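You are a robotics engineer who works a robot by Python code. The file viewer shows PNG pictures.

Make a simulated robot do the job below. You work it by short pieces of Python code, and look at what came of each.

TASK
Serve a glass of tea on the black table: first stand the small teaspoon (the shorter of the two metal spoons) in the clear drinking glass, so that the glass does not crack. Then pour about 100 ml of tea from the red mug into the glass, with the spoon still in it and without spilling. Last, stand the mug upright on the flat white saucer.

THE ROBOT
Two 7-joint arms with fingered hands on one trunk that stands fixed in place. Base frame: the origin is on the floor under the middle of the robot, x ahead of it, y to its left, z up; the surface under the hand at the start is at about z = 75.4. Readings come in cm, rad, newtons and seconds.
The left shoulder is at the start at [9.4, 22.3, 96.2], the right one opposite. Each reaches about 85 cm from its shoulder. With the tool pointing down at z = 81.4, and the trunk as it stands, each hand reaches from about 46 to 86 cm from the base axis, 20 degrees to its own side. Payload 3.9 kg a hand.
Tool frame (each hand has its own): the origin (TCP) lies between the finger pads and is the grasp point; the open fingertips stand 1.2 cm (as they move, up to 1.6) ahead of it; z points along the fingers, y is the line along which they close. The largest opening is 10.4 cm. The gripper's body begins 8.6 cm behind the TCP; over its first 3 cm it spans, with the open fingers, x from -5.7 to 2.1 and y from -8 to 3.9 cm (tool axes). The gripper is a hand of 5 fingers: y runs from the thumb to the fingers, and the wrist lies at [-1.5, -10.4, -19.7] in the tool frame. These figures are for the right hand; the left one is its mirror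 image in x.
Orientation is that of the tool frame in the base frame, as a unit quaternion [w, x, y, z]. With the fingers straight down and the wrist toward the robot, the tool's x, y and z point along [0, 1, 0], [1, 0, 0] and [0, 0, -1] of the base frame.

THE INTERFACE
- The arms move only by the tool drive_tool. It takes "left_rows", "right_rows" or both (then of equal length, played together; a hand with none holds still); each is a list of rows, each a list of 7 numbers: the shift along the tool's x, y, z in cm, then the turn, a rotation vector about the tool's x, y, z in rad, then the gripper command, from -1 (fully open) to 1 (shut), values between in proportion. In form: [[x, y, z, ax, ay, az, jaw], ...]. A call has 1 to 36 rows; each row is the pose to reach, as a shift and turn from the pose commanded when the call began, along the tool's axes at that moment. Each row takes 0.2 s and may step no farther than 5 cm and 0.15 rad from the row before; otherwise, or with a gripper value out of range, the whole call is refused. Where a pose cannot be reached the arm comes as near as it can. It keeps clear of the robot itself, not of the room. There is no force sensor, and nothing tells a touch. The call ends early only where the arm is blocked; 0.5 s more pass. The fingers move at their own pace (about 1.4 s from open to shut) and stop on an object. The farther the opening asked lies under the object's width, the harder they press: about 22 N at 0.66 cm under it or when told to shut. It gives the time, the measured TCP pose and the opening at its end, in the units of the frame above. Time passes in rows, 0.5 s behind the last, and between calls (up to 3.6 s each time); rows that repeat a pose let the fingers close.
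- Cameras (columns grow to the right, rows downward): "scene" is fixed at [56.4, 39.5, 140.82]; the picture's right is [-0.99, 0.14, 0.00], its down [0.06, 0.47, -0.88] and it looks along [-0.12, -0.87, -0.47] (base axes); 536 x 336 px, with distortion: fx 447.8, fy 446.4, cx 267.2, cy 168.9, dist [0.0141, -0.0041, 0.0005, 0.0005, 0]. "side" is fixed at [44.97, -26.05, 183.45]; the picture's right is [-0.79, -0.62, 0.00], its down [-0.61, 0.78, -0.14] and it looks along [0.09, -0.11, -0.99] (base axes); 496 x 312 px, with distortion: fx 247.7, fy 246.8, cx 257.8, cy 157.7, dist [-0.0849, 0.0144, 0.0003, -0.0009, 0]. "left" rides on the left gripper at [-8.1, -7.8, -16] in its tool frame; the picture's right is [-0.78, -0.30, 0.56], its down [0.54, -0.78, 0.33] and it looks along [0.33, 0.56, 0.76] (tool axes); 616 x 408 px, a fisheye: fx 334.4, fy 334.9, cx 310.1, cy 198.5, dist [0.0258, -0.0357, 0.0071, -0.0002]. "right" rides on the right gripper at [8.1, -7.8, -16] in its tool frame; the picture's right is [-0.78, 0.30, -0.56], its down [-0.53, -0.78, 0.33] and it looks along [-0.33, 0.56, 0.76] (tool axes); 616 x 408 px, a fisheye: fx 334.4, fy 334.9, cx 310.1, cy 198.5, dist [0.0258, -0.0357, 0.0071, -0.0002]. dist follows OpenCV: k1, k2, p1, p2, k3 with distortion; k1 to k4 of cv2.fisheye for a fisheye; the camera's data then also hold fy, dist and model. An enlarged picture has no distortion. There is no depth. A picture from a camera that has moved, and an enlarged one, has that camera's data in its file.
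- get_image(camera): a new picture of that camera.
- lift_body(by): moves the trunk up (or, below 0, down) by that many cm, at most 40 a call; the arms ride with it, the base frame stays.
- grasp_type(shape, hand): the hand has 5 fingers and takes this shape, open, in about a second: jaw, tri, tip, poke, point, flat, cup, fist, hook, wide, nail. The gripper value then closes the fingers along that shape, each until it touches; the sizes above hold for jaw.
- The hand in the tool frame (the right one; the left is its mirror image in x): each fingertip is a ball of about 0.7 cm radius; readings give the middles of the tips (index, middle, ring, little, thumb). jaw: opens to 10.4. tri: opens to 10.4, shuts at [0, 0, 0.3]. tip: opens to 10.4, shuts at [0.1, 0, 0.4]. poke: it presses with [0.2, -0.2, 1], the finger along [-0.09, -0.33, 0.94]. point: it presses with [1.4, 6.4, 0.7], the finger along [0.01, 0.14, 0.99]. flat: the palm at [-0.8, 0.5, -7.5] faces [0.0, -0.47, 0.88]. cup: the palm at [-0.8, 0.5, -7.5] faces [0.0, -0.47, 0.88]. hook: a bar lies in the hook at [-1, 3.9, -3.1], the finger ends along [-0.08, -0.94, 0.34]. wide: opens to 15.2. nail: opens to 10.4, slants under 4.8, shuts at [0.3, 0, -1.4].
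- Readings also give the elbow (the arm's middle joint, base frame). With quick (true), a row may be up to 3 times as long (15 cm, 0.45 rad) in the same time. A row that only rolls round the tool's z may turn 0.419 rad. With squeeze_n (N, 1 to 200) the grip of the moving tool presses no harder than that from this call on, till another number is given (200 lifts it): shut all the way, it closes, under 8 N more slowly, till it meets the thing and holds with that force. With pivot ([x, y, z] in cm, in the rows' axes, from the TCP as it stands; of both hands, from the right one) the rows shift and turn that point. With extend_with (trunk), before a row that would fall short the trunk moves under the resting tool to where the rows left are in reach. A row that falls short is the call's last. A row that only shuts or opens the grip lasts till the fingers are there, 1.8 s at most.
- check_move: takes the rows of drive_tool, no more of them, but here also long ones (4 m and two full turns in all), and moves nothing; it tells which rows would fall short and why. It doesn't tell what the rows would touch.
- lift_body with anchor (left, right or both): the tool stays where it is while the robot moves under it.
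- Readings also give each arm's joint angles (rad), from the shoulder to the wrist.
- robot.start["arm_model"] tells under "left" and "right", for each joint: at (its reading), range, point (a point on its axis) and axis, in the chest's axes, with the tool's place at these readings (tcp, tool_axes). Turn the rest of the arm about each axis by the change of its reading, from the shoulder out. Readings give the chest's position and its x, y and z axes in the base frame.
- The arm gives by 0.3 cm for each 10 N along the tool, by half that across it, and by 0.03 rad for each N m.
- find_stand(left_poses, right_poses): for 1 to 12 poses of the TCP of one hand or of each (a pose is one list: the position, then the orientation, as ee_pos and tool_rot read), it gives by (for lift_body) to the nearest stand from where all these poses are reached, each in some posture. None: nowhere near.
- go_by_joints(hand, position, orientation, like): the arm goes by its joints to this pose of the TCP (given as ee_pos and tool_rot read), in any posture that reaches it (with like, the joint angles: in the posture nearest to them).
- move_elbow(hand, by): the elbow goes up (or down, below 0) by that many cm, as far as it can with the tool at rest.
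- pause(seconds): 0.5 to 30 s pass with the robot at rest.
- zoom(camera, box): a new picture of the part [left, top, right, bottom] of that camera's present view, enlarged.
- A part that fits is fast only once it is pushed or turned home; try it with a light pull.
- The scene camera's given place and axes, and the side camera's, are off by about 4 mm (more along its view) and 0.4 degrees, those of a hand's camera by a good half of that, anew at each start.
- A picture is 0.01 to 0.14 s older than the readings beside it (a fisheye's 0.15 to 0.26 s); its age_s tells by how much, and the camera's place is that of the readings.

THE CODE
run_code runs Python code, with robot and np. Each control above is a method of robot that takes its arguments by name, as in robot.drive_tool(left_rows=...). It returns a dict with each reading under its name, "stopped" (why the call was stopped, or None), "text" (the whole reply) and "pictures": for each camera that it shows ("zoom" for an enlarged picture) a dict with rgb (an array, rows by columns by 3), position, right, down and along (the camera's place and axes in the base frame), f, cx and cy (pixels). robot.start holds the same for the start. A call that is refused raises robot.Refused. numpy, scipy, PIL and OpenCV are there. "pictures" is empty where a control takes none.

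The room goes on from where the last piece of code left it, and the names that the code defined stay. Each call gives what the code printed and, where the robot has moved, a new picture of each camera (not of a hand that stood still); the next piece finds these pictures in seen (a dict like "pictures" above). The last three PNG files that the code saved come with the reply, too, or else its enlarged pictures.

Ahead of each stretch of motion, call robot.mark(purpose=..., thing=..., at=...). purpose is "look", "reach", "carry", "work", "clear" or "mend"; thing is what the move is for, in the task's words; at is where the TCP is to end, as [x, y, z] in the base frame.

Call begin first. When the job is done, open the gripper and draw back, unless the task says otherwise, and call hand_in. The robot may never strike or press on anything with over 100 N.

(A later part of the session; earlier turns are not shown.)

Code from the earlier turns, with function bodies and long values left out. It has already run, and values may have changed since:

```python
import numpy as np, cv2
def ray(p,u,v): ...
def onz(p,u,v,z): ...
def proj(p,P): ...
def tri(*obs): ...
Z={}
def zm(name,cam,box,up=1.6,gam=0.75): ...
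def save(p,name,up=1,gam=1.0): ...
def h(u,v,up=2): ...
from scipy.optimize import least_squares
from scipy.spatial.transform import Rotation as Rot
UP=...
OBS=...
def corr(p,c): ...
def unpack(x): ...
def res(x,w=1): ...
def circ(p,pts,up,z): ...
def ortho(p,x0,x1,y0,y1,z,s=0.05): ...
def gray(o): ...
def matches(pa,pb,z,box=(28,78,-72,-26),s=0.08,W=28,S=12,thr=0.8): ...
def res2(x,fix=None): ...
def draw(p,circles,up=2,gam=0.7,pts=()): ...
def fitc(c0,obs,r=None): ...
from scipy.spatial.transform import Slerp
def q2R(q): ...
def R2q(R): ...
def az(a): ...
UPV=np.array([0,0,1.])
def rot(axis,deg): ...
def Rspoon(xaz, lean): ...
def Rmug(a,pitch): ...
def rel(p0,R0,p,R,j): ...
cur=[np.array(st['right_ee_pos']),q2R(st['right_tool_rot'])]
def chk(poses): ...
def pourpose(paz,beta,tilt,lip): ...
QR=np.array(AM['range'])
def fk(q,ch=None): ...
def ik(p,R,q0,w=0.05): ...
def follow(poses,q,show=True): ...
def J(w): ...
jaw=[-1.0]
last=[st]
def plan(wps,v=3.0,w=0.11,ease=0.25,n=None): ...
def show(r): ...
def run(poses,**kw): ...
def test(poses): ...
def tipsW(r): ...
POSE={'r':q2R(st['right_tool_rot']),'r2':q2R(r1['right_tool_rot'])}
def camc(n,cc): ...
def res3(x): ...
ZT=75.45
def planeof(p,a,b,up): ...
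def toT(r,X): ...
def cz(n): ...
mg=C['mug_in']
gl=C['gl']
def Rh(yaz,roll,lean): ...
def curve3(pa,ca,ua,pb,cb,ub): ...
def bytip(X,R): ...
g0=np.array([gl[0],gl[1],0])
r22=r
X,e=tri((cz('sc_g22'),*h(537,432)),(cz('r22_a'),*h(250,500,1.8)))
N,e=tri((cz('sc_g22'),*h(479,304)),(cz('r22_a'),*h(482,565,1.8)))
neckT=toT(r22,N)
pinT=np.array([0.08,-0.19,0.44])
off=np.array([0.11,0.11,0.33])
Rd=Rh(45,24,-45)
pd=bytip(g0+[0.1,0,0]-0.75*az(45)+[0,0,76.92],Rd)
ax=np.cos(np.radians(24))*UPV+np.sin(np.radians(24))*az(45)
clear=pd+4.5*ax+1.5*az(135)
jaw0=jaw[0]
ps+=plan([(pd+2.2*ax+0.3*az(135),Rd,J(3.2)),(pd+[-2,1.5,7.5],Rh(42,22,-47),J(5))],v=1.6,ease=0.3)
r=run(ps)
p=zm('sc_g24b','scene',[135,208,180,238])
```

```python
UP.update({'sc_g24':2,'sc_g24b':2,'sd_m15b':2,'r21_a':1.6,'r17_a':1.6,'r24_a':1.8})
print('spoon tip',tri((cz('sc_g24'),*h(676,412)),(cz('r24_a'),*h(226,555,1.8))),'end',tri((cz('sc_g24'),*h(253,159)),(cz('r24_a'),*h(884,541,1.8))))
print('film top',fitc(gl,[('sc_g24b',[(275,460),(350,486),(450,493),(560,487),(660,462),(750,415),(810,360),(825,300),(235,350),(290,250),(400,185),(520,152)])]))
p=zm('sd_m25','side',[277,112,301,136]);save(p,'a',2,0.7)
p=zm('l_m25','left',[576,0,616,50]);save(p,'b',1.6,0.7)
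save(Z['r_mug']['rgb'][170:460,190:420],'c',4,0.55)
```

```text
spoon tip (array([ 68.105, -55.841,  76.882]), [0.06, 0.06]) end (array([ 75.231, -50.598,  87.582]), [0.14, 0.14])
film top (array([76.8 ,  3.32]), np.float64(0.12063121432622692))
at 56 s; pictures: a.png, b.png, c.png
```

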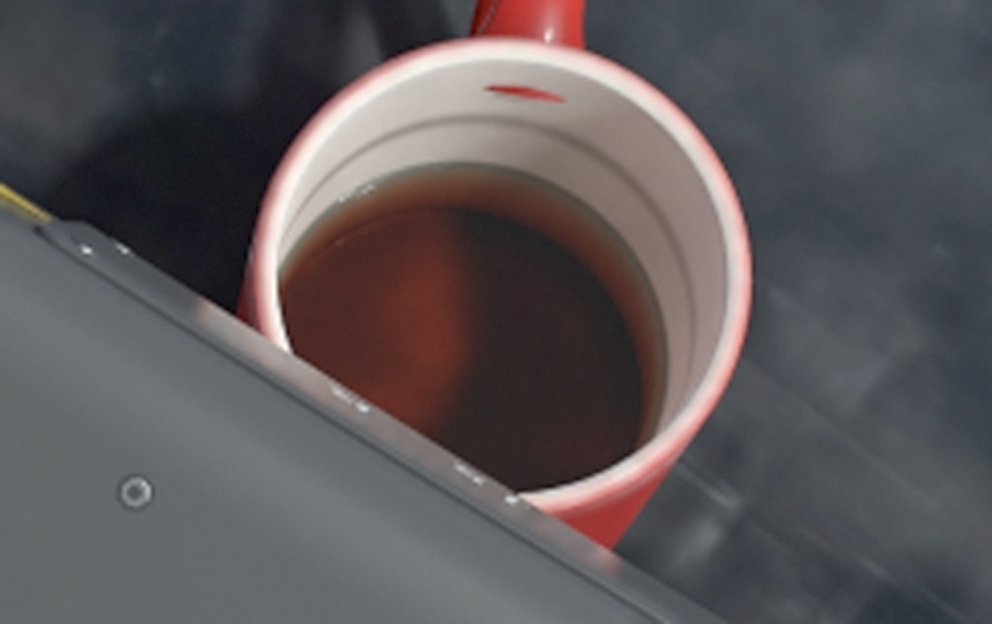

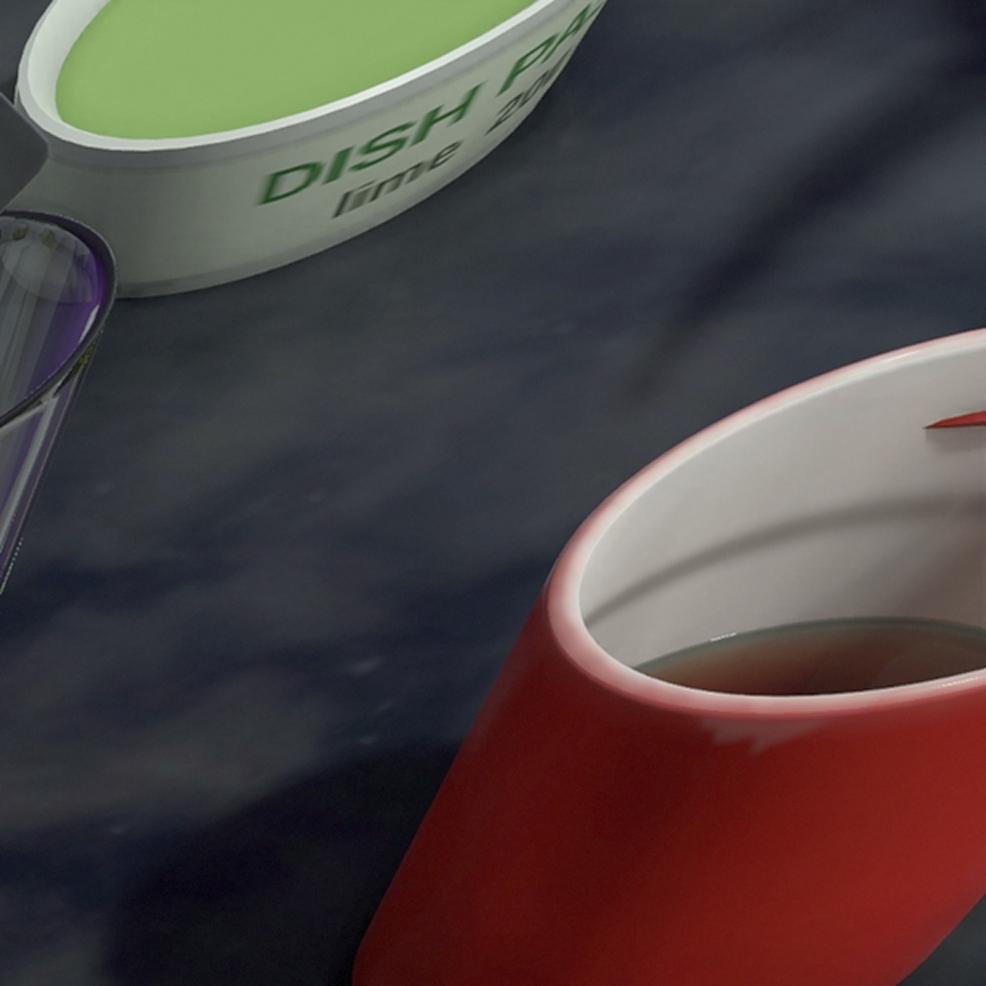

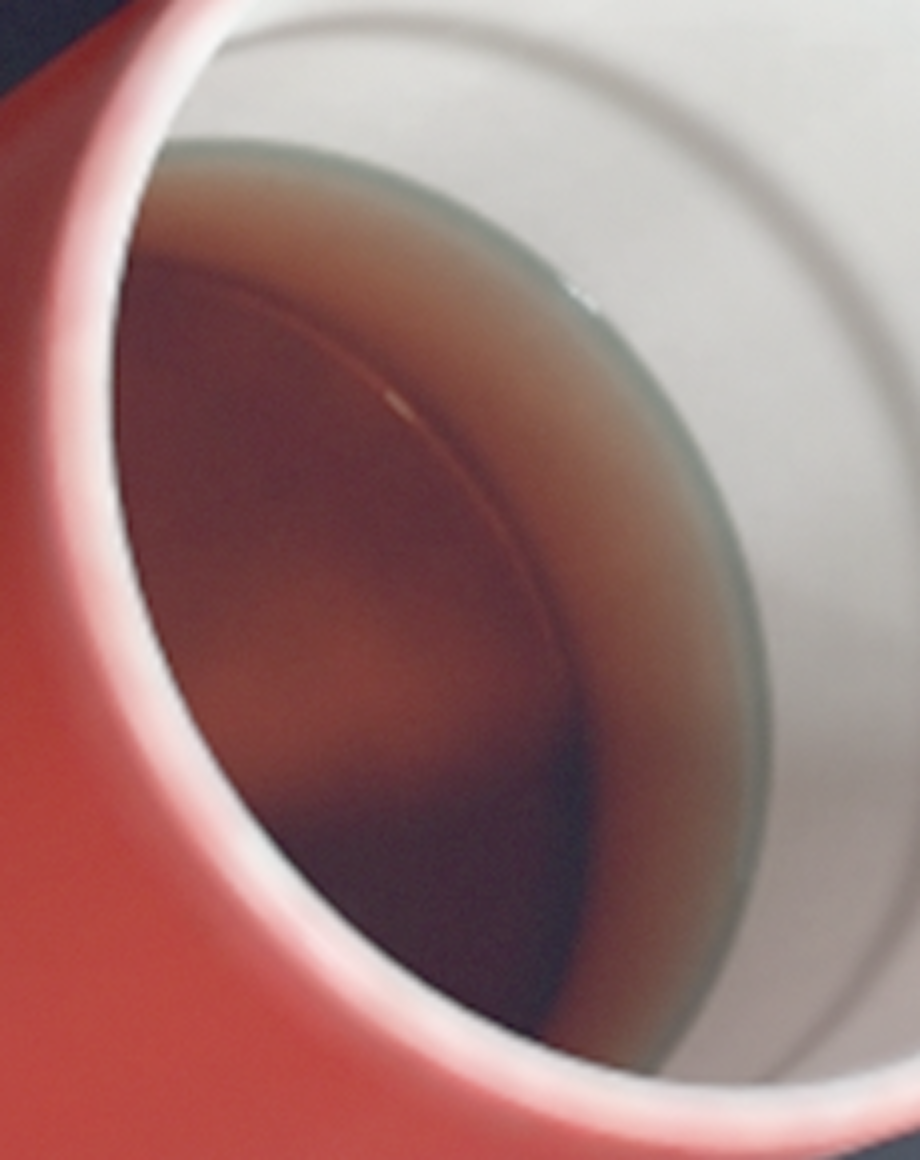

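```python
UP.update({'sd_m25':2,'l_m25':1.6})
V={
'r_mug':dict(up=1.6,rim=OBS[1][2],tea=[((190+u/4)*1.6,(170+v/4)*1.6) for u,v in[(165,141),(260,140),(380,172),(500,232),(620,332),(715,480),(765,630),(773,760),(755,900),(700,1020),(665,1068)]],
   fl=[((190+u/4)*1.6,(170+v/4)*1.6) for u,v in[(135,252),(250,280),(350,340),(450,435),(530,545),(585,690),(596,800),(580,930),(545,1030)]]),
'sd_m25':dict(up=2,rim=[(277,270),(300,180),(370,100),(500,59),(620,92),(700,175),(727,280),(700,385),(630,458),(540,492)],tea=[(280,268),(330,207),(400,170),(460,162),(550,182),(625,245),(662,320),(667,390)],fl=[(300,268),(360,224),(440,206),(530,225),(600,280),(638,350),(641,420)]),
'l_m25':dict(up=1.6,rim=[(580,600),(605,540),(690,458),(830,388),(980,345),(600,642),(680,686),(800,696),(900,686),(980,671)],tea=[(637,667),(720,636),(800,622),(880,617),(980,625)],fl=[]),
'r21_a':dict(up=1.6,rim=[(335,202),(400,220),(440,275),(447,330),(425,415),(370,490),(290,552),(200,582),(130,560),(97,490),(100,420),(140,335),(210,255),(280,213)],tea=[(277,222),(275,280),(255,330),(102,445),(150,428)],fl=[]),
}
for n,v in V.items():
    c,e=circ(cz(n),v['rim'],v['up'],mg[2]);v['c']=c;print(n,c,e)
def refr(p,uv,up,zs,zf,nr=1.333):
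    o,d=ray(p,*h(*uv,up));X=o+d*(zs-o[2])/d[2];t=d[:2]/nr;return X[:2]+t/np.sqrt(1-t@t)*(zs-zf)
def ft(a,r=None):
    return np.array([np.linalg.norm(onz(cz(n),*h(*uv,v['up']),a[0])[:2]-v['c'][:2])-(r or a[1]) for n,v in V.items() for uv in v['tea']])
s=least_squares(ft,[79.7,3.5]);print('tea',s.x,s.fun);zs=s.x[0]
for nr in(1.0,1.333):
    def ff(a):return np.array([np.linalg.norm(refr(cz(n),uv,v['up'],zs,a[0],nr)-v['c'][:2])-a[1] for n,v in V.items() for uv in v['fl']])
    s=least_squares(ff,[76,3.4]);print(nr,s.x,s.fun)
# outer wall from the side view
p=cz('r11_m')
for a,b in[((290,264),(270,820)),((560,256),(560,858)),((860,249),(860,898))]:
    r_=[]
    for uv in(a,b):
        o,d=ray(p,*h(*uv,1.8));dd=d[:2]/np.linalg.norm(d[:2]);w=mg[:2]-o[:2];t=(w@dd)/np.linalg.norm(d[:2]);r_.append((abs(dd[0]*w[1]-dd[1]*w[0]),o[2]+t*d[2]))
    print(np.mean(r_,0))
p=cz('r11_g')
for uv in[(260,303),(450,285),(650,265),(840,244),(560,812),(700,821),(830,829)]:
    o,d=ray(p,*h(*uv,1.8));dd=d[:2]/np.linalg.norm(d[:2]);w=gl[:2]-o[:2];t=(w@dd)/np.linalg.norm(d[:2]);print('glass',dd[0]*w[1]-dd[1]*w[0],o[2]+t*d[2])
```

```text
r_mug [ 52.434 -56.228   3.602] 0.09144997128036714
sd_m25 [ 52.433 -56.275   3.596] 0.021872548200589925
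l_m25 [ 52.47  -56.206   3.6  ] 0.04031742877505451
r21_a [ 53.112 -56.23    3.664] 0.09017675531787406
tea [79.828  3.427] [ 0.008 -0.003 -0.053 -0.06  -0.032 -0.037 -0.015 -0.018  0.027  0.029  0.028  0.025  0.015  0.009 -0.007 -0.006 -0.04  -0.012  0.02  -0.047  0.034
 -0.017 -0.036  0.02   0.083  0.081  0.047 -0.022 -0.021]
1.0 [77.488  3.361] [ 0.004  0.025 -0.011 -0.036  0.001  0.024  0.012 -0.004 -0.005 -0.002 -0.004 -0.013 -0.007 -0.006  0.03  -0.009]
1.333 [76.38   3.398] [-0.007  0.019 -0.013 -0.037  0.     0.022  0.009 -0.01  -0.015 -0.017  0.001  0.006  0.017  0.012  0.035 -0.023]
[ 3.758 76.434]
[ 3.859 80.705]
[ 3.952 84.835]
glass -3.175647609117228 76.15686369810969
glass -3.363275946762779 79.12832724308964
glass -3.5648098782127975 82.10103558458513
glass -3.7725314319962933 84.78703836177179
glass 4.02921108129582 80.99885704954798
glass 4.076500852198409 83.12504461366541
glass 4.114043497843625 85.03694336838728
at 56 s; pictures: none, as the robot has not moved
```

```python
HM=8.68
xs,ys,zz=np.meshgrid(np.arange(-3.6,3.6,0.06)+.03,np.arange(-3.6,3.6,0.06)+.03,np.arange(0,HM,0.04)+.02,indexing='ij')
m_=np.hypot(xs,ys)<=3.39+0.21*zz/HM;vx,vz=xs[m_],zz[m_];dv=0.06*0.06*0.04
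def heights(th):
    t=np.radians(th);return (vz-HM)*np.cos(t)-(vx-3.6)*np.sin(t)
V0=(vz<79.75-76.22).sum()*dv;print(V0)
TH=np.arange(40,91,2.);HH=np.arange(-0.2,2.01,0.1)
TAB=np.array([np.searchsorted(np.sort(heights(t)),HH)*dv for t in TH])
for t,row in zip(TH,TAB):print(t,round(row[2],1),round(V0-row[2],1),end=' | ')
print()
def Rpour(paz,a,tilt,pitch=25): return rot(np.cross(UPV,az(paz)),tilt)@Rmug(a,pitch)
def pp(paz,beta,tilt,lip):
    d=az(paz);T=rot(np.cross(UPV,d),tilt)
    return np.array(lip)+T@(np.array([0,0,5.9-9.45])-3.8*d),T@Rmug(paz-beta,25)
Rg=Rmug(-15,25);pg=np.array([mg[0],mg[1],ZT+5.9])+0.4*az(-15)
q0=np.array(last[0]['right_joint angles'])
mid=Slerp([0,1],Rot.from_matrix([cur[1],Rg]))
print('turn',np.degrees(Rot.from_matrix(cur[1].T@Rg).magnitude()))
q1=follow([([60,-47,98],mid(0.3).as_matrix()),([50,-50,96],mid(0.65).as_matrix()),([45.5,-53.5,90],Rg),(pg-6*az(-15)+[0,0,2],Rg),(pg,Rg)],q0)
for paz,beta in[(15,35),(30,35),(30,25),(40,40)]:
    print(paz,beta);l=np.array([gl[0],gl[1],0])-1*az(paz)
    q2=follow([(pg+[0,0,4],Rg),pp(paz,beta,45,l+[0,0,88.3]),pp(paz,beta,80,l+[0,0,86.3]),pp(paz,beta,0,l-6*az(paz)+[0,0,90]),([44.8,-37.3,85],Rmug(55,25)),([44.8,-37.3,82],Rmug(55,25))],q1)
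```

```text
130.315392
40.0 213.9 -83.6 | 42.0 205.4 -75.1 | 44.0 196.5 -66.2 | 46.0 186.9 -56.6 | 48.0 177.0 -46.6 | 50.0 165.8 -35.5 | 52.0 154.0 -23.7 | 54.0 141.8 -11.5 | 56.0 129.7 0.6 | 58.0 117.9 12.4 | 60.0 106.4 24.0 | 62.0 95.3 35.1 | 64.0 84.6 45.7 | 66.0 74.4 55.9 | 68.0 64.7 65.6 | 70.0 55.5 74.8 | 72.0 46.9 83.4 | 74.0 38.7 91.6 | 76.0 31.2 99.1 | 78.0 24.1 106.2 | 80.0 17.7 112.6 | 82.0 12.0 118.4 | 84.0 7.0 123.3 | 86.0 3.0 127.3 | 88.0 0.4 130.0 | 90.0 0.0 130.3 | 
turn 179.51552876984198
[ 60. -47.  98.] [ 0.    1.97  0.51  1.81  1.18 -0.88  0.42] err0.00 elb [ 15. -52. 109.] wr [ 43. -42. 112.]
[ 50. -50.  96.] [ 0.17  1.27  0.66  2.28  0.53 -1.42  1.27] err0.00 elb [ 10. -54.  87.] wr [ 31. -41. 104.]
[ 45.5 -53.5  90. ] [ 0.31  0.85  0.49  2.4   0.03 -1.76  2.06] err0.00 elb [ 11. -47.  75.] wr [ 30. -39.  97.]
[ 47.  -54.8  83.4] [ 0.17  0.73  0.45  2.31 -0.1  -1.53  2.13] err0.00 elb [  8. -45.  72.] wr [ 32. -40.  90.]
[ 52.8 -56.3  81.4] [ 0.33  0.75  0.28  2.09 -0.16 -1.44  2.17] err0.00 elb [ 12. -45.  73.] wr [ 38. -41.  88.]
15 35
[ 52.8 -56.3  85.4] [ 0.42  0.8   0.29  2.12 -0.1  -1.53  2.12] err0.00 elb [ 14. -46.  74.] wr [ 38. -41.  92.]
[ 64.5 -55.6  88.5] [ 1.33  0.69 -0.46  1.38 -0.31 -1.85  1.51] err0.00 elb [ 32. -43.  85.] wr [ 58. -37. 100.]
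[ 65.5 -55.3  89.4] [ 1.59  0.56 -0.73  0.94 -0.41 -1.87  1.07] err0.00 elb [ 37. -38.  90.] wr [ 66. -35. 100.]
[ 60.1 -56.8  86.4] [ 0.77  0.7   0.05  1.84 -0.28 -1.55  2.09] err0.00 elb [ 22. -44.  75.] wr [ 46. -41.  93.]
[ 44.8 -37.3  85. ] [-0.03  0.68  0.87  2.3   1.33 -1.11  1.05] err0.00 elb [  3. -44.  73.] wr [ 26. -46.  92.]
[ 44.8 -37.3  82. ] [-0.06  0.61  0.83  2.28  1.32 -1.07  0.96] err0.00 elb [  1. -42.  71.] wr [ 26. -46.  89.]
30 35
[ 52.8 -56.3  85.4] [ 0.42  0.8   0.29  2.12 -0.1  -1.53  2.12] err0.00 elb [ 14. -46.  74.] wr [ 38. -41.  92.]
[ 65.1 -57.1  88.5] [ 1.23  0.82 -0.37  1.5  -0.1  -1.64  1.4 ] err0.00 elb [ 29. -46.  84.] wr [ 54. -41. 100.]
[ 66.  -56.6  89.4] [ 1.48  0.71 -0.69  1.22 -0.27 -1.73  0.97] err0.00 elb [ 34. -43.  88.] wr [ 61. -37. 100.]
[ 61.1 -59.4  86.4] [ 0.68  0.74  0.26  1.79  0.02 -1.26  1.85] err0.00 elb [ 20. -45.  75.] wr [ 44. -47.  93.]
[ 44.8 -37.3  85. ] [ 0.01  0.65  0.86  2.3   1.32 -1.16  1.04] err0.00 elb [  3. -43.  72.] wr [ 26. -46.  92.]
[ 44.8 -37.3  82. ] [-0.02  0.58  0.83  2.28  1.31 -1.11  0.95] err0.00 elb [  2. -41.  71.] wr [ 26. -46.  89.]
30 25
[ 52.8 -56.3  85.4] [ 0.42  0.8   0.29  2.12 -0.1  -1.53  2.12] err0.00 elb [ 14. -46.  74.] wr [ 38. -41.  92.]
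[ 65.1 -57.1  88.5] [ 1.25  0.86 -0.33  1.48  0.1  -1.61  1.28] err0.00 elb [ 28. -47.  85.] wr [ 53. -44. 102.]
[ 66.  -56.6  89.4] [ 1.56  0.71 -0.68  1.14 -0.11 -1.75  0.87] err0.00 elb [ 34. -43.  90.] wr [ 61. -39. 103.]
[ 61.1 -59.4  86.4] [ 0.64  0.73  0.39  1.76  0.24 -1.15  1.62] err0.00 elb [ 19. -45.  74.] wr [ 42. -51.  93.]
[ 44.8 -37.3  85. ] [ 0.08  0.6   0.86  2.3   1.3  -1.23  1.02] err0.00 elb [  5. -42.  70.] wr [ 26. -46.  92.]
[ 44.8 -37.3  82. ] [ 0.04  0.53  0.84  2.28  1.29 -1.19  0.92] err0.00 elb [  4. -40.  69.] wr [ 26. -46.  89.]
40 40
[ 52.8 -56.3  85.4] [ 0.42  0.8   0.29  2.12 -0.1  -1.53  2.12] err0.00 elb [ 14. -46.  74.] wr [ 38. -41.  92.]
[ 65.7 -58.   88.5] [ 1.15  0.87 -0.33  1.54 -0.05 -1.49  1.38] err0.00 elb [ 27. -47.  83.] wr [ 53. -43.  99.]
[ 66.5 -57.3  89.4] [ 1.37  0.8  -0.65  1.37 -0.25 -1.59  0.97] err0.00 elb [ 31. -45.  86.] wr [ 58. -38.  98.]
[ 62.2 -60.9  86.4] [ 0.68  0.78  0.29  1.7   0.16 -1.14  1.77] err0.00 elb [ 20. -46.  76.] wr [ 44. -51.  93.]
[ 44.8 -37.3  85. ] [ 0.01  0.65  0.86  2.3   1.32 -1.15  1.04] err0.00 elb [  3. -43.  72.] wr [ 26. -46.  92.]
[ 44.8 -37.3  82. ] [-0.03  0.58  0.83  2.28  1.31 -1.11  0.95] err0.00 elb [  2. -42.  71.] wr [ 26. -46.  89.]
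at 56 s; pictures: none, as the robot has not moved
```

```python
Rg=Rmug(-14,27);off=np.array([0.11,0.06,0.3])
pg=np.array([mg[0],mg[1],ZT+5.9])+0.4*az(-14)-off
Rm1=mid(0.3).as_matrix();Rm2=mid(0.65).as_matrix();print(Rm1,Rm2)
preg=pg-5.5*az(-14)+[0,0,6.5]
box=np.array([[x,y,z] for x in(-5.8,2.4) for y in(-6.8,0,7.4) for z in(-12.9,-5,1.1)]+[[8.1,-7.8,-16],[-1.5,-10.4,-19.7]])
jaw[0]=-1
wp=[([64,-47.5,98.5],Rm1,-1),([53.5,-51,97.5],Rm2,-1),(preg,Rg,-1)]
ps=plan(wp,v=2.6,w=0.17,ease=0.15,n=29)
print(max(Rot.from_matrix(a[1].T@b[1]).magnitude() for a,b in zip(ps,ps[1:])))
test(ps)
for p_,R_,_ in ps[::2]:
    B_=box@R_.T+p_;k=B_[:,2].argmin();print(p_,'low',B_[k],'cam',B_[-2],'wrist',B_[-1])
q1=follow([(p_,R_) for p_,R_,_ in ps[3::5]],q0)
```

```text
[[-0.01   0.936  0.352]
 [ 0.887  0.171 -0.429]
 [-0.461  0.308 -0.832]] [[ 0.589  0.488  0.644]
 [ 0.728 -0.666 -0.161]
 [ 0.351  0.564 -0.748]]
0.1262376029280147
29 every row is in reach
[ 72.46  -48.525  94.903] low [ 76.386 -43.928  89.884] cam [ 56.97  -39.249 102.417] wrist [ 60.308 -41.452 112.246]
[ 71.399 -48.205  95.616] low [ 75.926 -43.537  91.206] cam [ 56.099 -38.448 102.909] wrist [ 58.656 -41.591 112.716]
[ 69.339 -47.789  96.868] low [ 74.913 -43.23   93.725] cam [ 54.53  -37.11  103.874] wrist [ 55.437 -41.882 113.309]
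[ 67.028 -47.566  97.93 ] low [ 60.512 -48.988  94.975] cam [ 52.925 -35.918 104.85 ] wrist [ 51.858 -42.134 113.385]
[ 64.689 -47.502  98.468] low [ 58.523 -47.449  94.571] cam [ 51.419 -35.004 105.551] wrist [ 48.351 -42.193 112.729]
[ 62.258 -47.664  98.47 ] low [ 56.762 -46.084  93.941] cam [ 49.895 -34.488 105.953] wrist [ 44.925 -42.116 111.404]
[ 59.656 -48.343  98.329] low [ 55.109 -45.278  93.519] cam [ 48.217 -34.703 106.425] wrist [ 41.566 -42.211 109.889]
[ 57.084 -49.331  98.086] low [ 50.145 -52.305  93.177] cam [ 46.527 -35.471 106.968] wrist [ 38.521 -42.306 108.31 ]
[ 54.756 -50.394  97.753] low [ 48.243 -51.499  91.633] cam [ 44.982 -36.572 107.544] wrist [ 36.034 -42.223 106.765]
[ 52.852 -51.32   97.262] low [ 47.158 -50.47   90.337] cam [ 43.75 -37.8  108.07] wrist [ 34.322 -41.822 105.322]
[ 51.165 -52.223  95.83 ] low [ 46.619 -49.446  88.569] cam [ 42.603 -39.28  107.73 ] wrist [ 33.174 -41.321 103.31 ]
[ 49.648 -53.161  93.481] low [ 46.533 -48.631  86.349] cam [ 41.39  -41.032 106.41 ] wrist [ 32.451 -40.883 100.694]
[ 48.349 -54.124  90.533] low [ 46.844 -48.135  83.979] cam [ 40.144 -42.987 104.356] wrist [ 32.145 -40.596  97.806]
[ 47.596 -54.805  88.296] low [ 47.255 -48.023  82.382] cam [ 39.28  -44.423 102.632] wrist [ 32.16  -40.524  95.798]
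[ 47.378 -55.029  87.55 ] low [ 47.419 -48.031  81.883] cam [ 39.001 -44.901 102.031] wrist [ 32.202 -40.527  95.157]
[ 70.5 -48.   96.2] [-0.45  2.37  0.64  1.2   1.78 -0.79 -0.63] err0.00 elb [ 27. -44. 113.] wr [ 57. -42. 113.]
[ 64.7 -47.5  98.5] [-0.13  2.15  0.5   1.6   1.33 -0.73  0.3 ] err0.00 elb [ 19. -49. 112.] wr [ 48. -42. 113.]
[ 58.4 -48.8  98.2] [ 0.07  1.77  0.51  1.95  0.83 -1.01  1.03] err0.00 elb [ 13. -54. 103.] wr [ 40. -42. 109.]
[ 52.9 -51.3  97.3] [ 0.15  1.42  0.59  2.17  0.53 -1.35  1.48] err0.00 elb [ 10. -55.  92.] wr [ 34. -42. 105.]
[ 49.  -53.6  92.1] [ 0.17  1.14  0.54  2.3   0.25 -1.58  1.96] err0.00 elb [  9. -52.  83.] wr [ 32. -41.  99.]
[ 47.4 -55.   87.6] [ 0.18  0.96  0.48  2.31  0.1  -1.65  2.21] err0.00 elb [  9. -50.  78.] wr [ 32. -40.  95.]
at 56 s; pictures: scene, side
```

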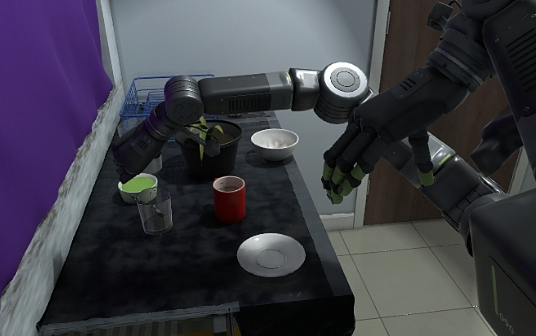

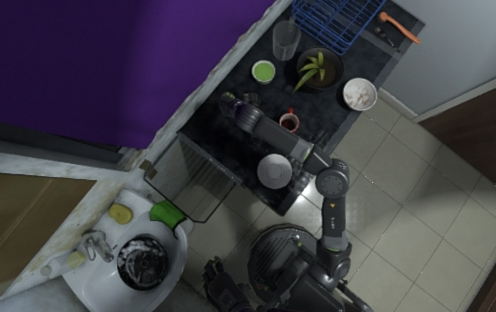

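```python
robot.mark(purpose='reach',thing='red mug',at=[float(x) for x in pg+off])
r=robot.grasp_type(shape='jaw',hand='right');jaw[0]=-1
r=run(ps,squeeze_n=200)
r26=r;POSE['r26']=q2R(r['right_tool_rot'])
print(tipsW(r))
p=zm('r26_a','right',[130,130,400,400]);save(p,'a',1.6,0.6)
p=zm('sc_26','scene',[190,110,400,250]);save(p,'b',2,0.6)
```

```text
t 63.0 stopped None pos [47.4, -55.06, 87.79] d [ 0.022 -0.031  0.24 ] drot [-0.003 -0.005 -0.001] open 10.32
 tips [[0.57, 5.82, 0.31], [-1.03, 5.94, 0.37], [-2.78, 5.93, -0.04], [-4.21, 5.39, -1.73], [-0.02, -5.92, 0.2]] 
 q [0.258, 0.887, 0.469, 2.32, 0.056, -1.676, 2.114] elbow [10.35, -48.42, 75.84] chest [5.55, -0.24, 97.28]
[[ 46.501 -60.834  88.169]
 [ 45.826 -60.791  86.712]
 [ 44.711 -60.503  85.333]
 [ 42.755 -59.456  84.813]
 [ 49.005 -49.359  87.674]]
at 63 s; pictures: scene, right, side, a.png, b.png
```

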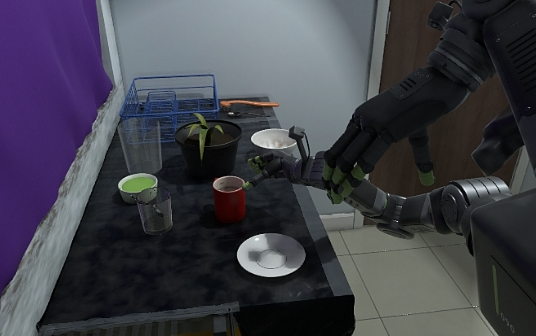

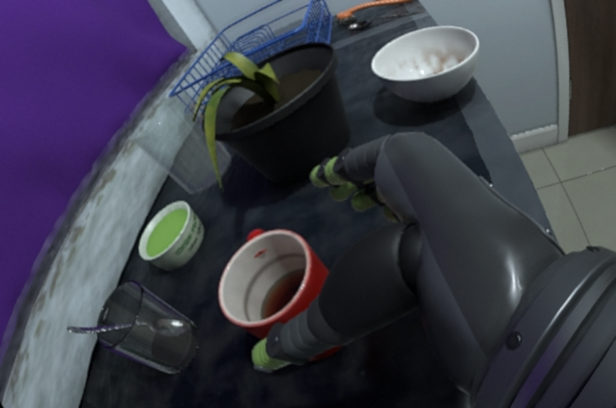

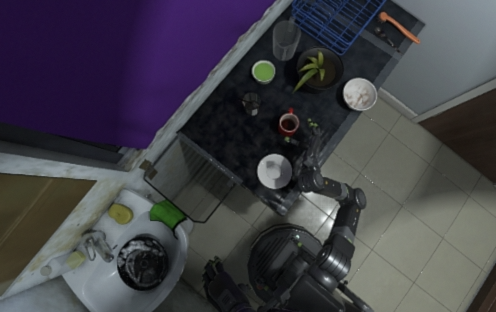

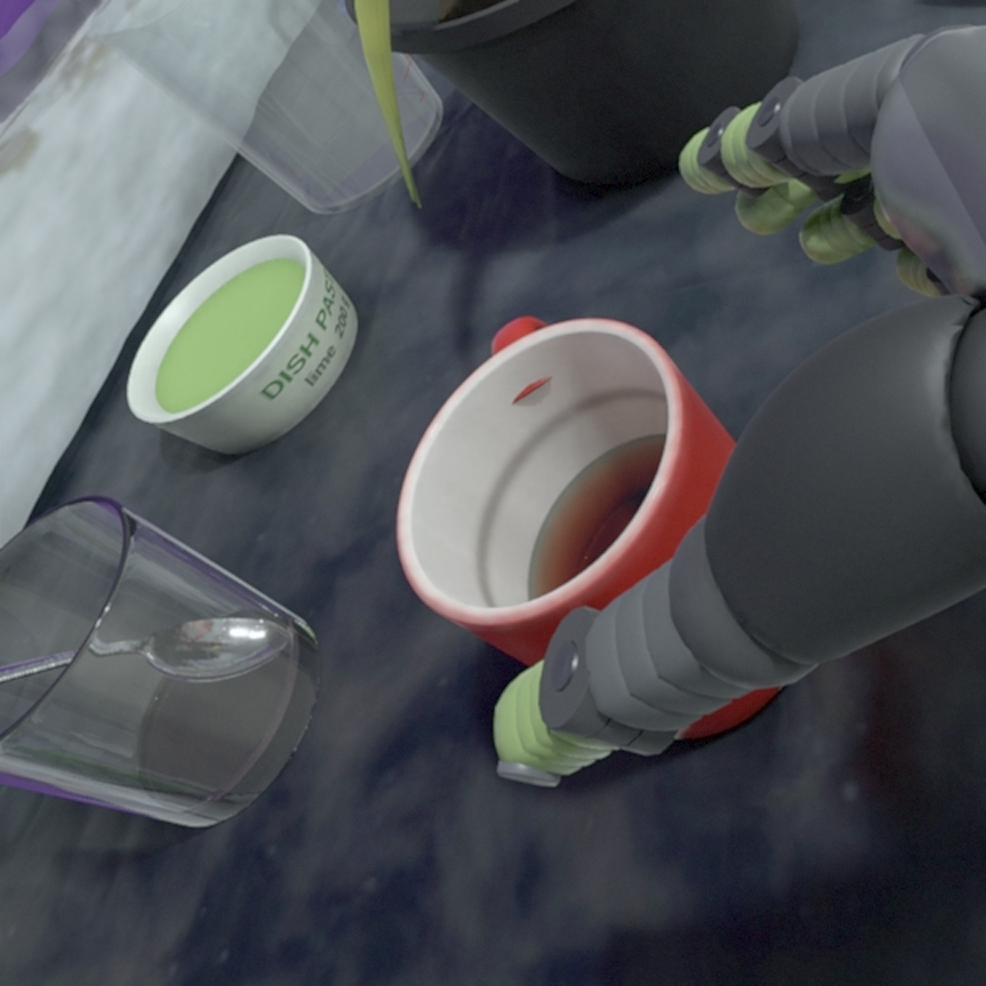

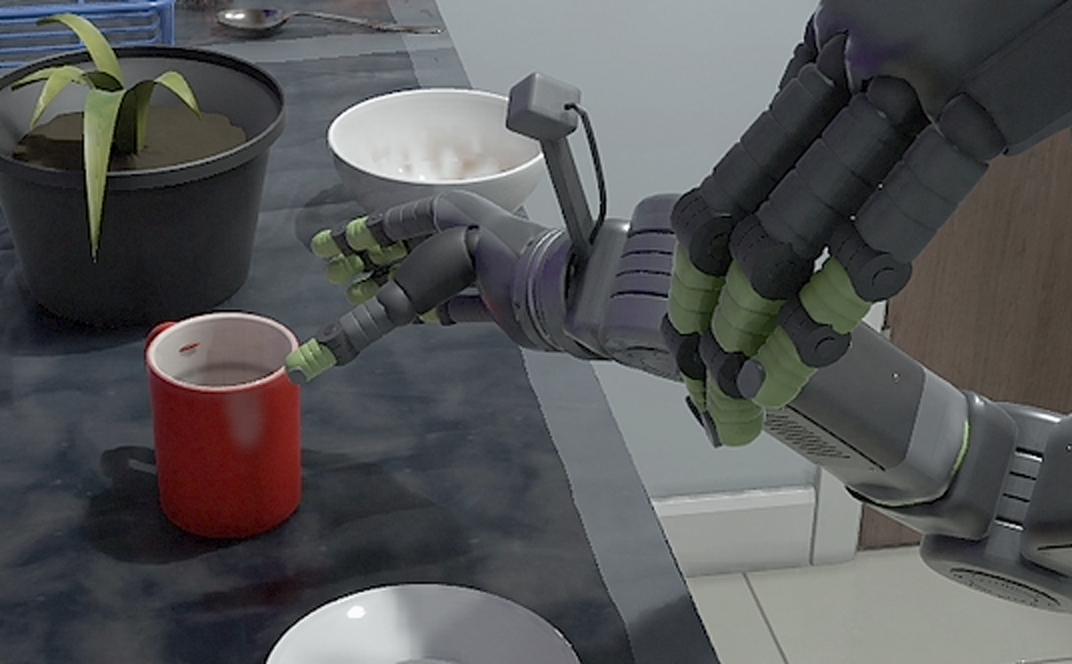

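```python
UP['r26_a']=1.6
print(circ(cz('r26_a'),[(600,332),(655,362),(668,430),(645,500),(590,565),(510,606),(450,598),(413,545),(420,470),(470,395),(530,348)],1.6,mg[2]),mg)
def clear_edge(q):
    pts=fk(q)[2];e,w=pts[3],pts[5];t=np.linspace(0,1,30)[:,None];L=e+(w-e)*t
    d=np.hypot(np.maximum(29.9-L[:,0],0),np.maximum(L[:,2]-ZT,0));return d.min(),d.argmin()/29
def with_elbow(q,dz):
    p,R,pts=fk(q)
    def f(x):
        a,b,pt=fk(x);return np.r_[a-p,20*Rot.from_matrix(b@R.T).as_rotvec(),0.3*(pt[3][2]-pts[3][2]-dz)]
    return least_squares(f,q,bounds=(QR[:,0],QR[:,1])).x
def pp(paz,beta,tilt,lip):
    d=az(paz);T=rot(np.cross(UPV,d),tilt)
    return np.array(lip)+T@(np.array([0,0,5.9-9.45])-3.8*d+0.4*az(paz-beta)),T@Rmug(paz-beta,27)
paz,beta=25,35;l=np.array([gl[0],gl[1],0])-1*az(paz)
seq=[(pg,Rg),(pg+[0,0,3.5],Rg),pp(paz,beta,15,l-4*az(paz)+[0,0,88.8]),pp(paz,beta,45,l+[0,0,88.5]),pp(paz,beta,78,l+[0,0,86.4]),pp(paz,beta,40,l+[0,0,89]),pp(paz,beta,0,l-9*az(paz)+[0,3,90]),([44.8,-37.3,85],Rmug(55,27)),([44.8,-37.3,82],Rmug(55,27))]
for dz in(0,9):
    q=with_elbow(np.array(last[0]['right_joint angles']),dz);print(dz)
    for s_ in seq:
        q=follow([s_],q,show=False);print(q,fk(q)[2][3],'clear %.1f at %.2f'%clear_edge(q))
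```

```text
(array([ 52.385, -55.923,   3.555]), np.float64(0.11550035784811685)) [ 52.437 -56.203  84.899   3.589]
0
[ 0.301  0.827  0.266  2.092 -0.094 -1.458  2.213] [ 11.275 -46.758  74.372] clear 8.0 at 0.55
[ 0.373  0.875  0.276  2.114 -0.029 -1.536  2.17 ] [ 12.756 -47.782  75.774] clear 9.7 at 0.48
[ 0.894  0.899 -0.118  1.716 -0.006 -1.527  1.894] [ 22.493 -47.797  80.241] clear 8.0 at 0.14
[ 1.316  0.791 -0.476  1.426 -0.141 -1.731  1.451] [ 30.414 -44.937  85.205] clear 9.8 at 0.00
[ 1.54   0.671 -0.762  1.115 -0.279 -1.795  1.042] [ 34.874 -41.599  88.931] clear 13.5 at 0.00
[ 1.277  0.795 -0.423  1.462 -0.129 -1.709  1.509] [ 29.84  -45.122  84.519] clear 9.1 at 0.00
[ 0.623  0.817  0.175  1.933 -0.021 -1.453  2.022] [ 18.239 -46.422  75.776] clear 7.3 at 0.31
[-0.031  0.702  0.865  2.307  1.317 -1.134  1.066] [  2.732 -44.601  73.012] clear 15.7 at 0.72
[-0.063  0.632  0.825  2.289  1.295 -1.086  0.98 ] [  1.512 -42.839  71.793] clear 13.9 at 0.83
9
[ 0.136  1.266  0.11   2.092  0.095 -1.458  2.695] [  9.715 -53.606  86.343] clear 12.5 at 0.69
[ 0.159  1.31   0.175  2.114  0.181 -1.499  2.647] [ 10.14  -54.035  87.862] clear 15.3 at 0.62
[ 0.967  1.07  -0.346  1.716  0.135 -1.515  2.083] [ 20.904 -50.716  84.526] clear 11.9 at 0.17
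[ 1.393  0.873 -0.653  1.426 -0.01  -1.739  1.557] [ 29.593 -46.611  87.478] clear 12.0 at 0.00
[ 1.608  0.718 -0.923  1.115 -0.147 -1.811  1.118] [ 34.486 -42.648  90.651] clear 15.2 at 0.00
[ 1.354  0.887 -0.607  1.462  0.005 -1.716  1.623] [ 28.907 -46.975  86.947] clear 11.5 at 0.00
[ 0.584  1.116 -0.026  1.933  0.138 -1.434  2.347] [ 15.293 -51.702  82.87 ] clear 12.5 at 0.38
[-0.25   0.831  0.906  2.307  1.364 -0.921  1.124] [ -0.558 -47.55   77.684] clear 17.0 at 0.83
[-0.269  0.775  0.842  2.288  1.34  -0.866  1.049] [ -1.592 -46.286  76.614] clear 14.6 at 0.93
at 63 s; pictures: none, as the robot has not moved
```

```python
off=np.array([0.07,0.0,0.27])
pg=np.array([52.42,-56.12,ZT+5.9])+0.4*az(-14)-off
ps=plan([(pg-2.2*az(-14)+[0,0,1.6],Rg,-1),(pg,Rg,J(9.8))],v=1.4,ease=0.3)
r=run(ps)
r27=r;POSE['r27']=q2R(r['right_tool_rot'])
T=tipsW(r);print(T,np.linalg.norm(T[:,:2]-mg[:2],axis=1))
p=zm('r27_a','right',[150,100,430,380]);save(p,'a',1.6,0.6)
p=zm('sd_27','side',[262,100,332,150]);save(p,'b',2,0.6)
```

```text
t 65.2 stopped None pos [52.84, -56.19, 81.26] d [0.102 0.027 0.18 ] drot [-0.003 -0.005 -0.001] open 9.66
 tips [[0.55, 5.54, 0.37], [-1.18, 5.57, 0.38], [-2.8, 5.66, 0.01], [-4.36, 5.49, -1.85], [-0.02, -5.6, 0.31]] 
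 q [0.307, 0.833, 0.258, 2.103, -0.098, -1.473, 2.22] elbow [11.58, -46.98, 74.73] chest [5.57, -0.25, 97.29]
[[ 52.052 -61.704  81.594]
 [ 51.3   -61.548  80.043]
 [ 50.251 -61.38   78.762]
 [ 48.001 -60.641  78.203]
 [ 54.463 -50.824  81.095]] [5.514 5.465 5.62  6.275 5.748]
at 65 s; pictures: scene, right, side, a.png, b.png
```

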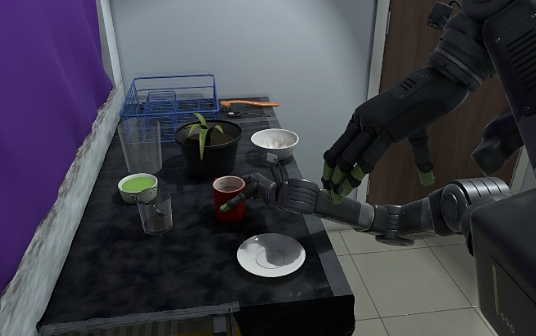

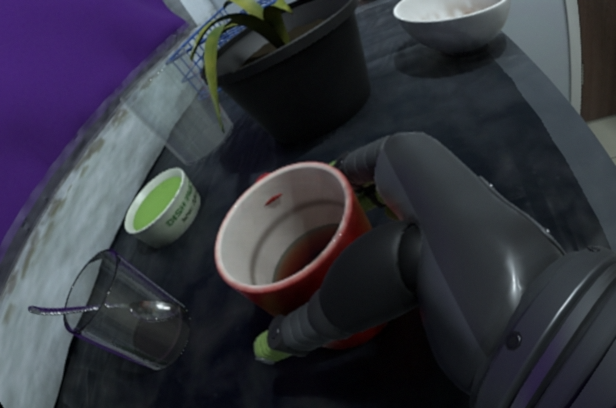

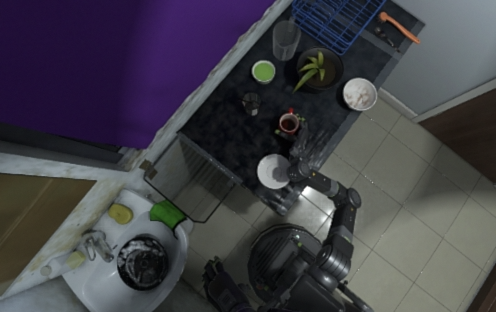

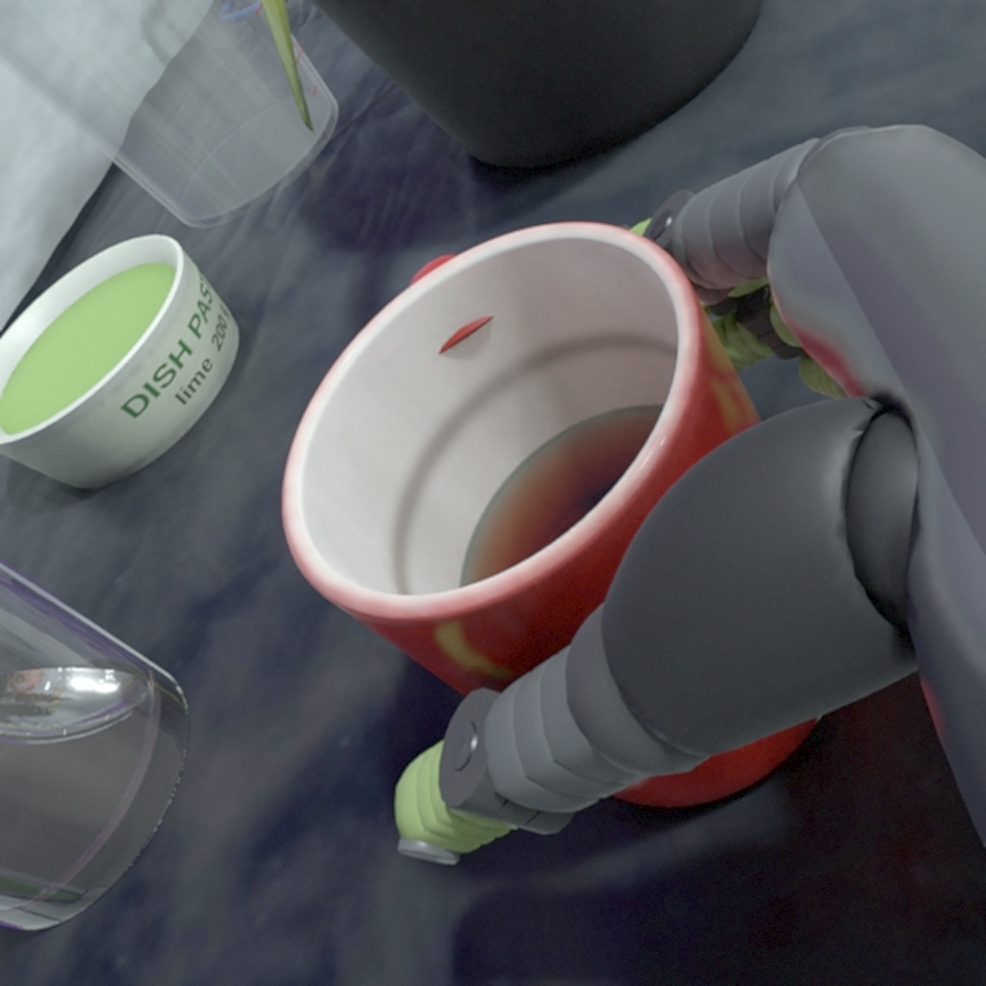

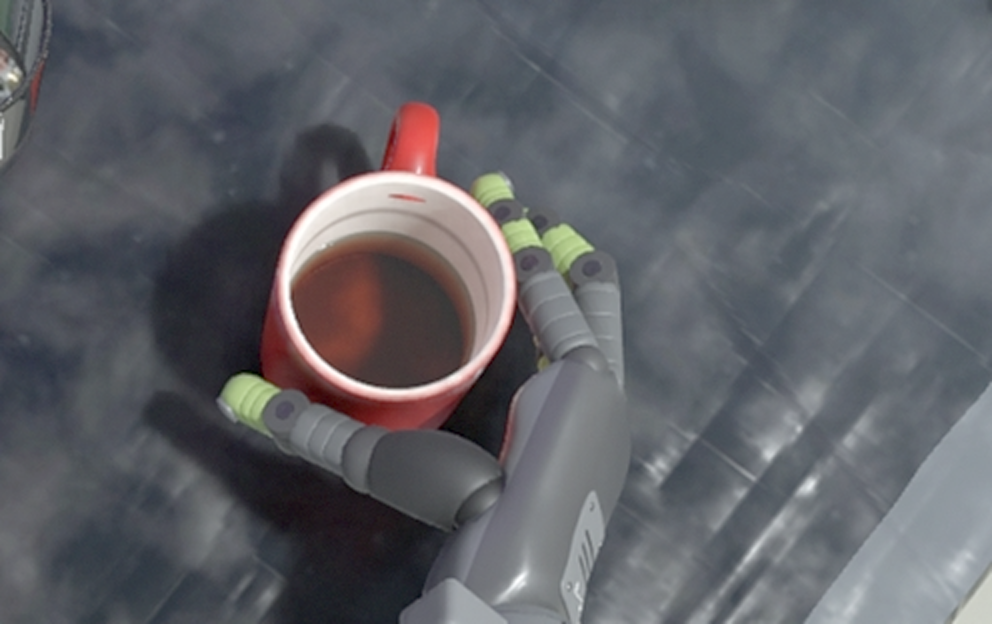

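```python
r=run([(pg,Rg,J(8.8)),(pg,Rg,J(8.0)),(pg,Rg,J(7.4)),(pg,Rg,1.0)],squeeze_n=25)
r28=r;POSE['r28']=q2R(r['right_tool_rot'])
T=tipsW(r);print(T,np.linalg.norm(T[:,:2]-mg[:2],axis=1))
p=zm('r28_a','right',[150,100,430,380]);save(p,'a',1.6,0.6)
p=zm('sd_28','side',[262,100,332,150]);save(p,'b',2,0.6)
p=zm('sc_28','scene',[195,160,305,230]);save(p,'c',2,0.6)
```

```text
t 67.4 stopped None pos [52.86, -56.17, 81.27] d [0.122 0.047 0.19 ] drot [-0.005 -0.003 -0.001] open 7.22
 tips [[0.59, 4.32, 0.33], [-1.1, 4.37, 0.45], [-2.77, 4.5, -0.01], [-4.34, 4.18, -1.23], [-0.01, -4.19, 0.33]] 
 q [0.309, 0.833, 0.257, 2.105, -0.098, -1.475, 2.218] elbow [11.58, -46.98, 74.73] chest [5.59, -0.25, 97.29]
[[ 52.355 -60.495  81.667]
 [ 51.707 -60.392  80.105]
 [ 50.546 -60.241  78.821]
 [ 48.881 -59.498  77.967]
 [ 54.159 -52.177  81.094]] [4.293 4.252 4.459 4.848 4.379]
at 67 s; pictures: scene, right, side, a.png, b.png, c.png
```

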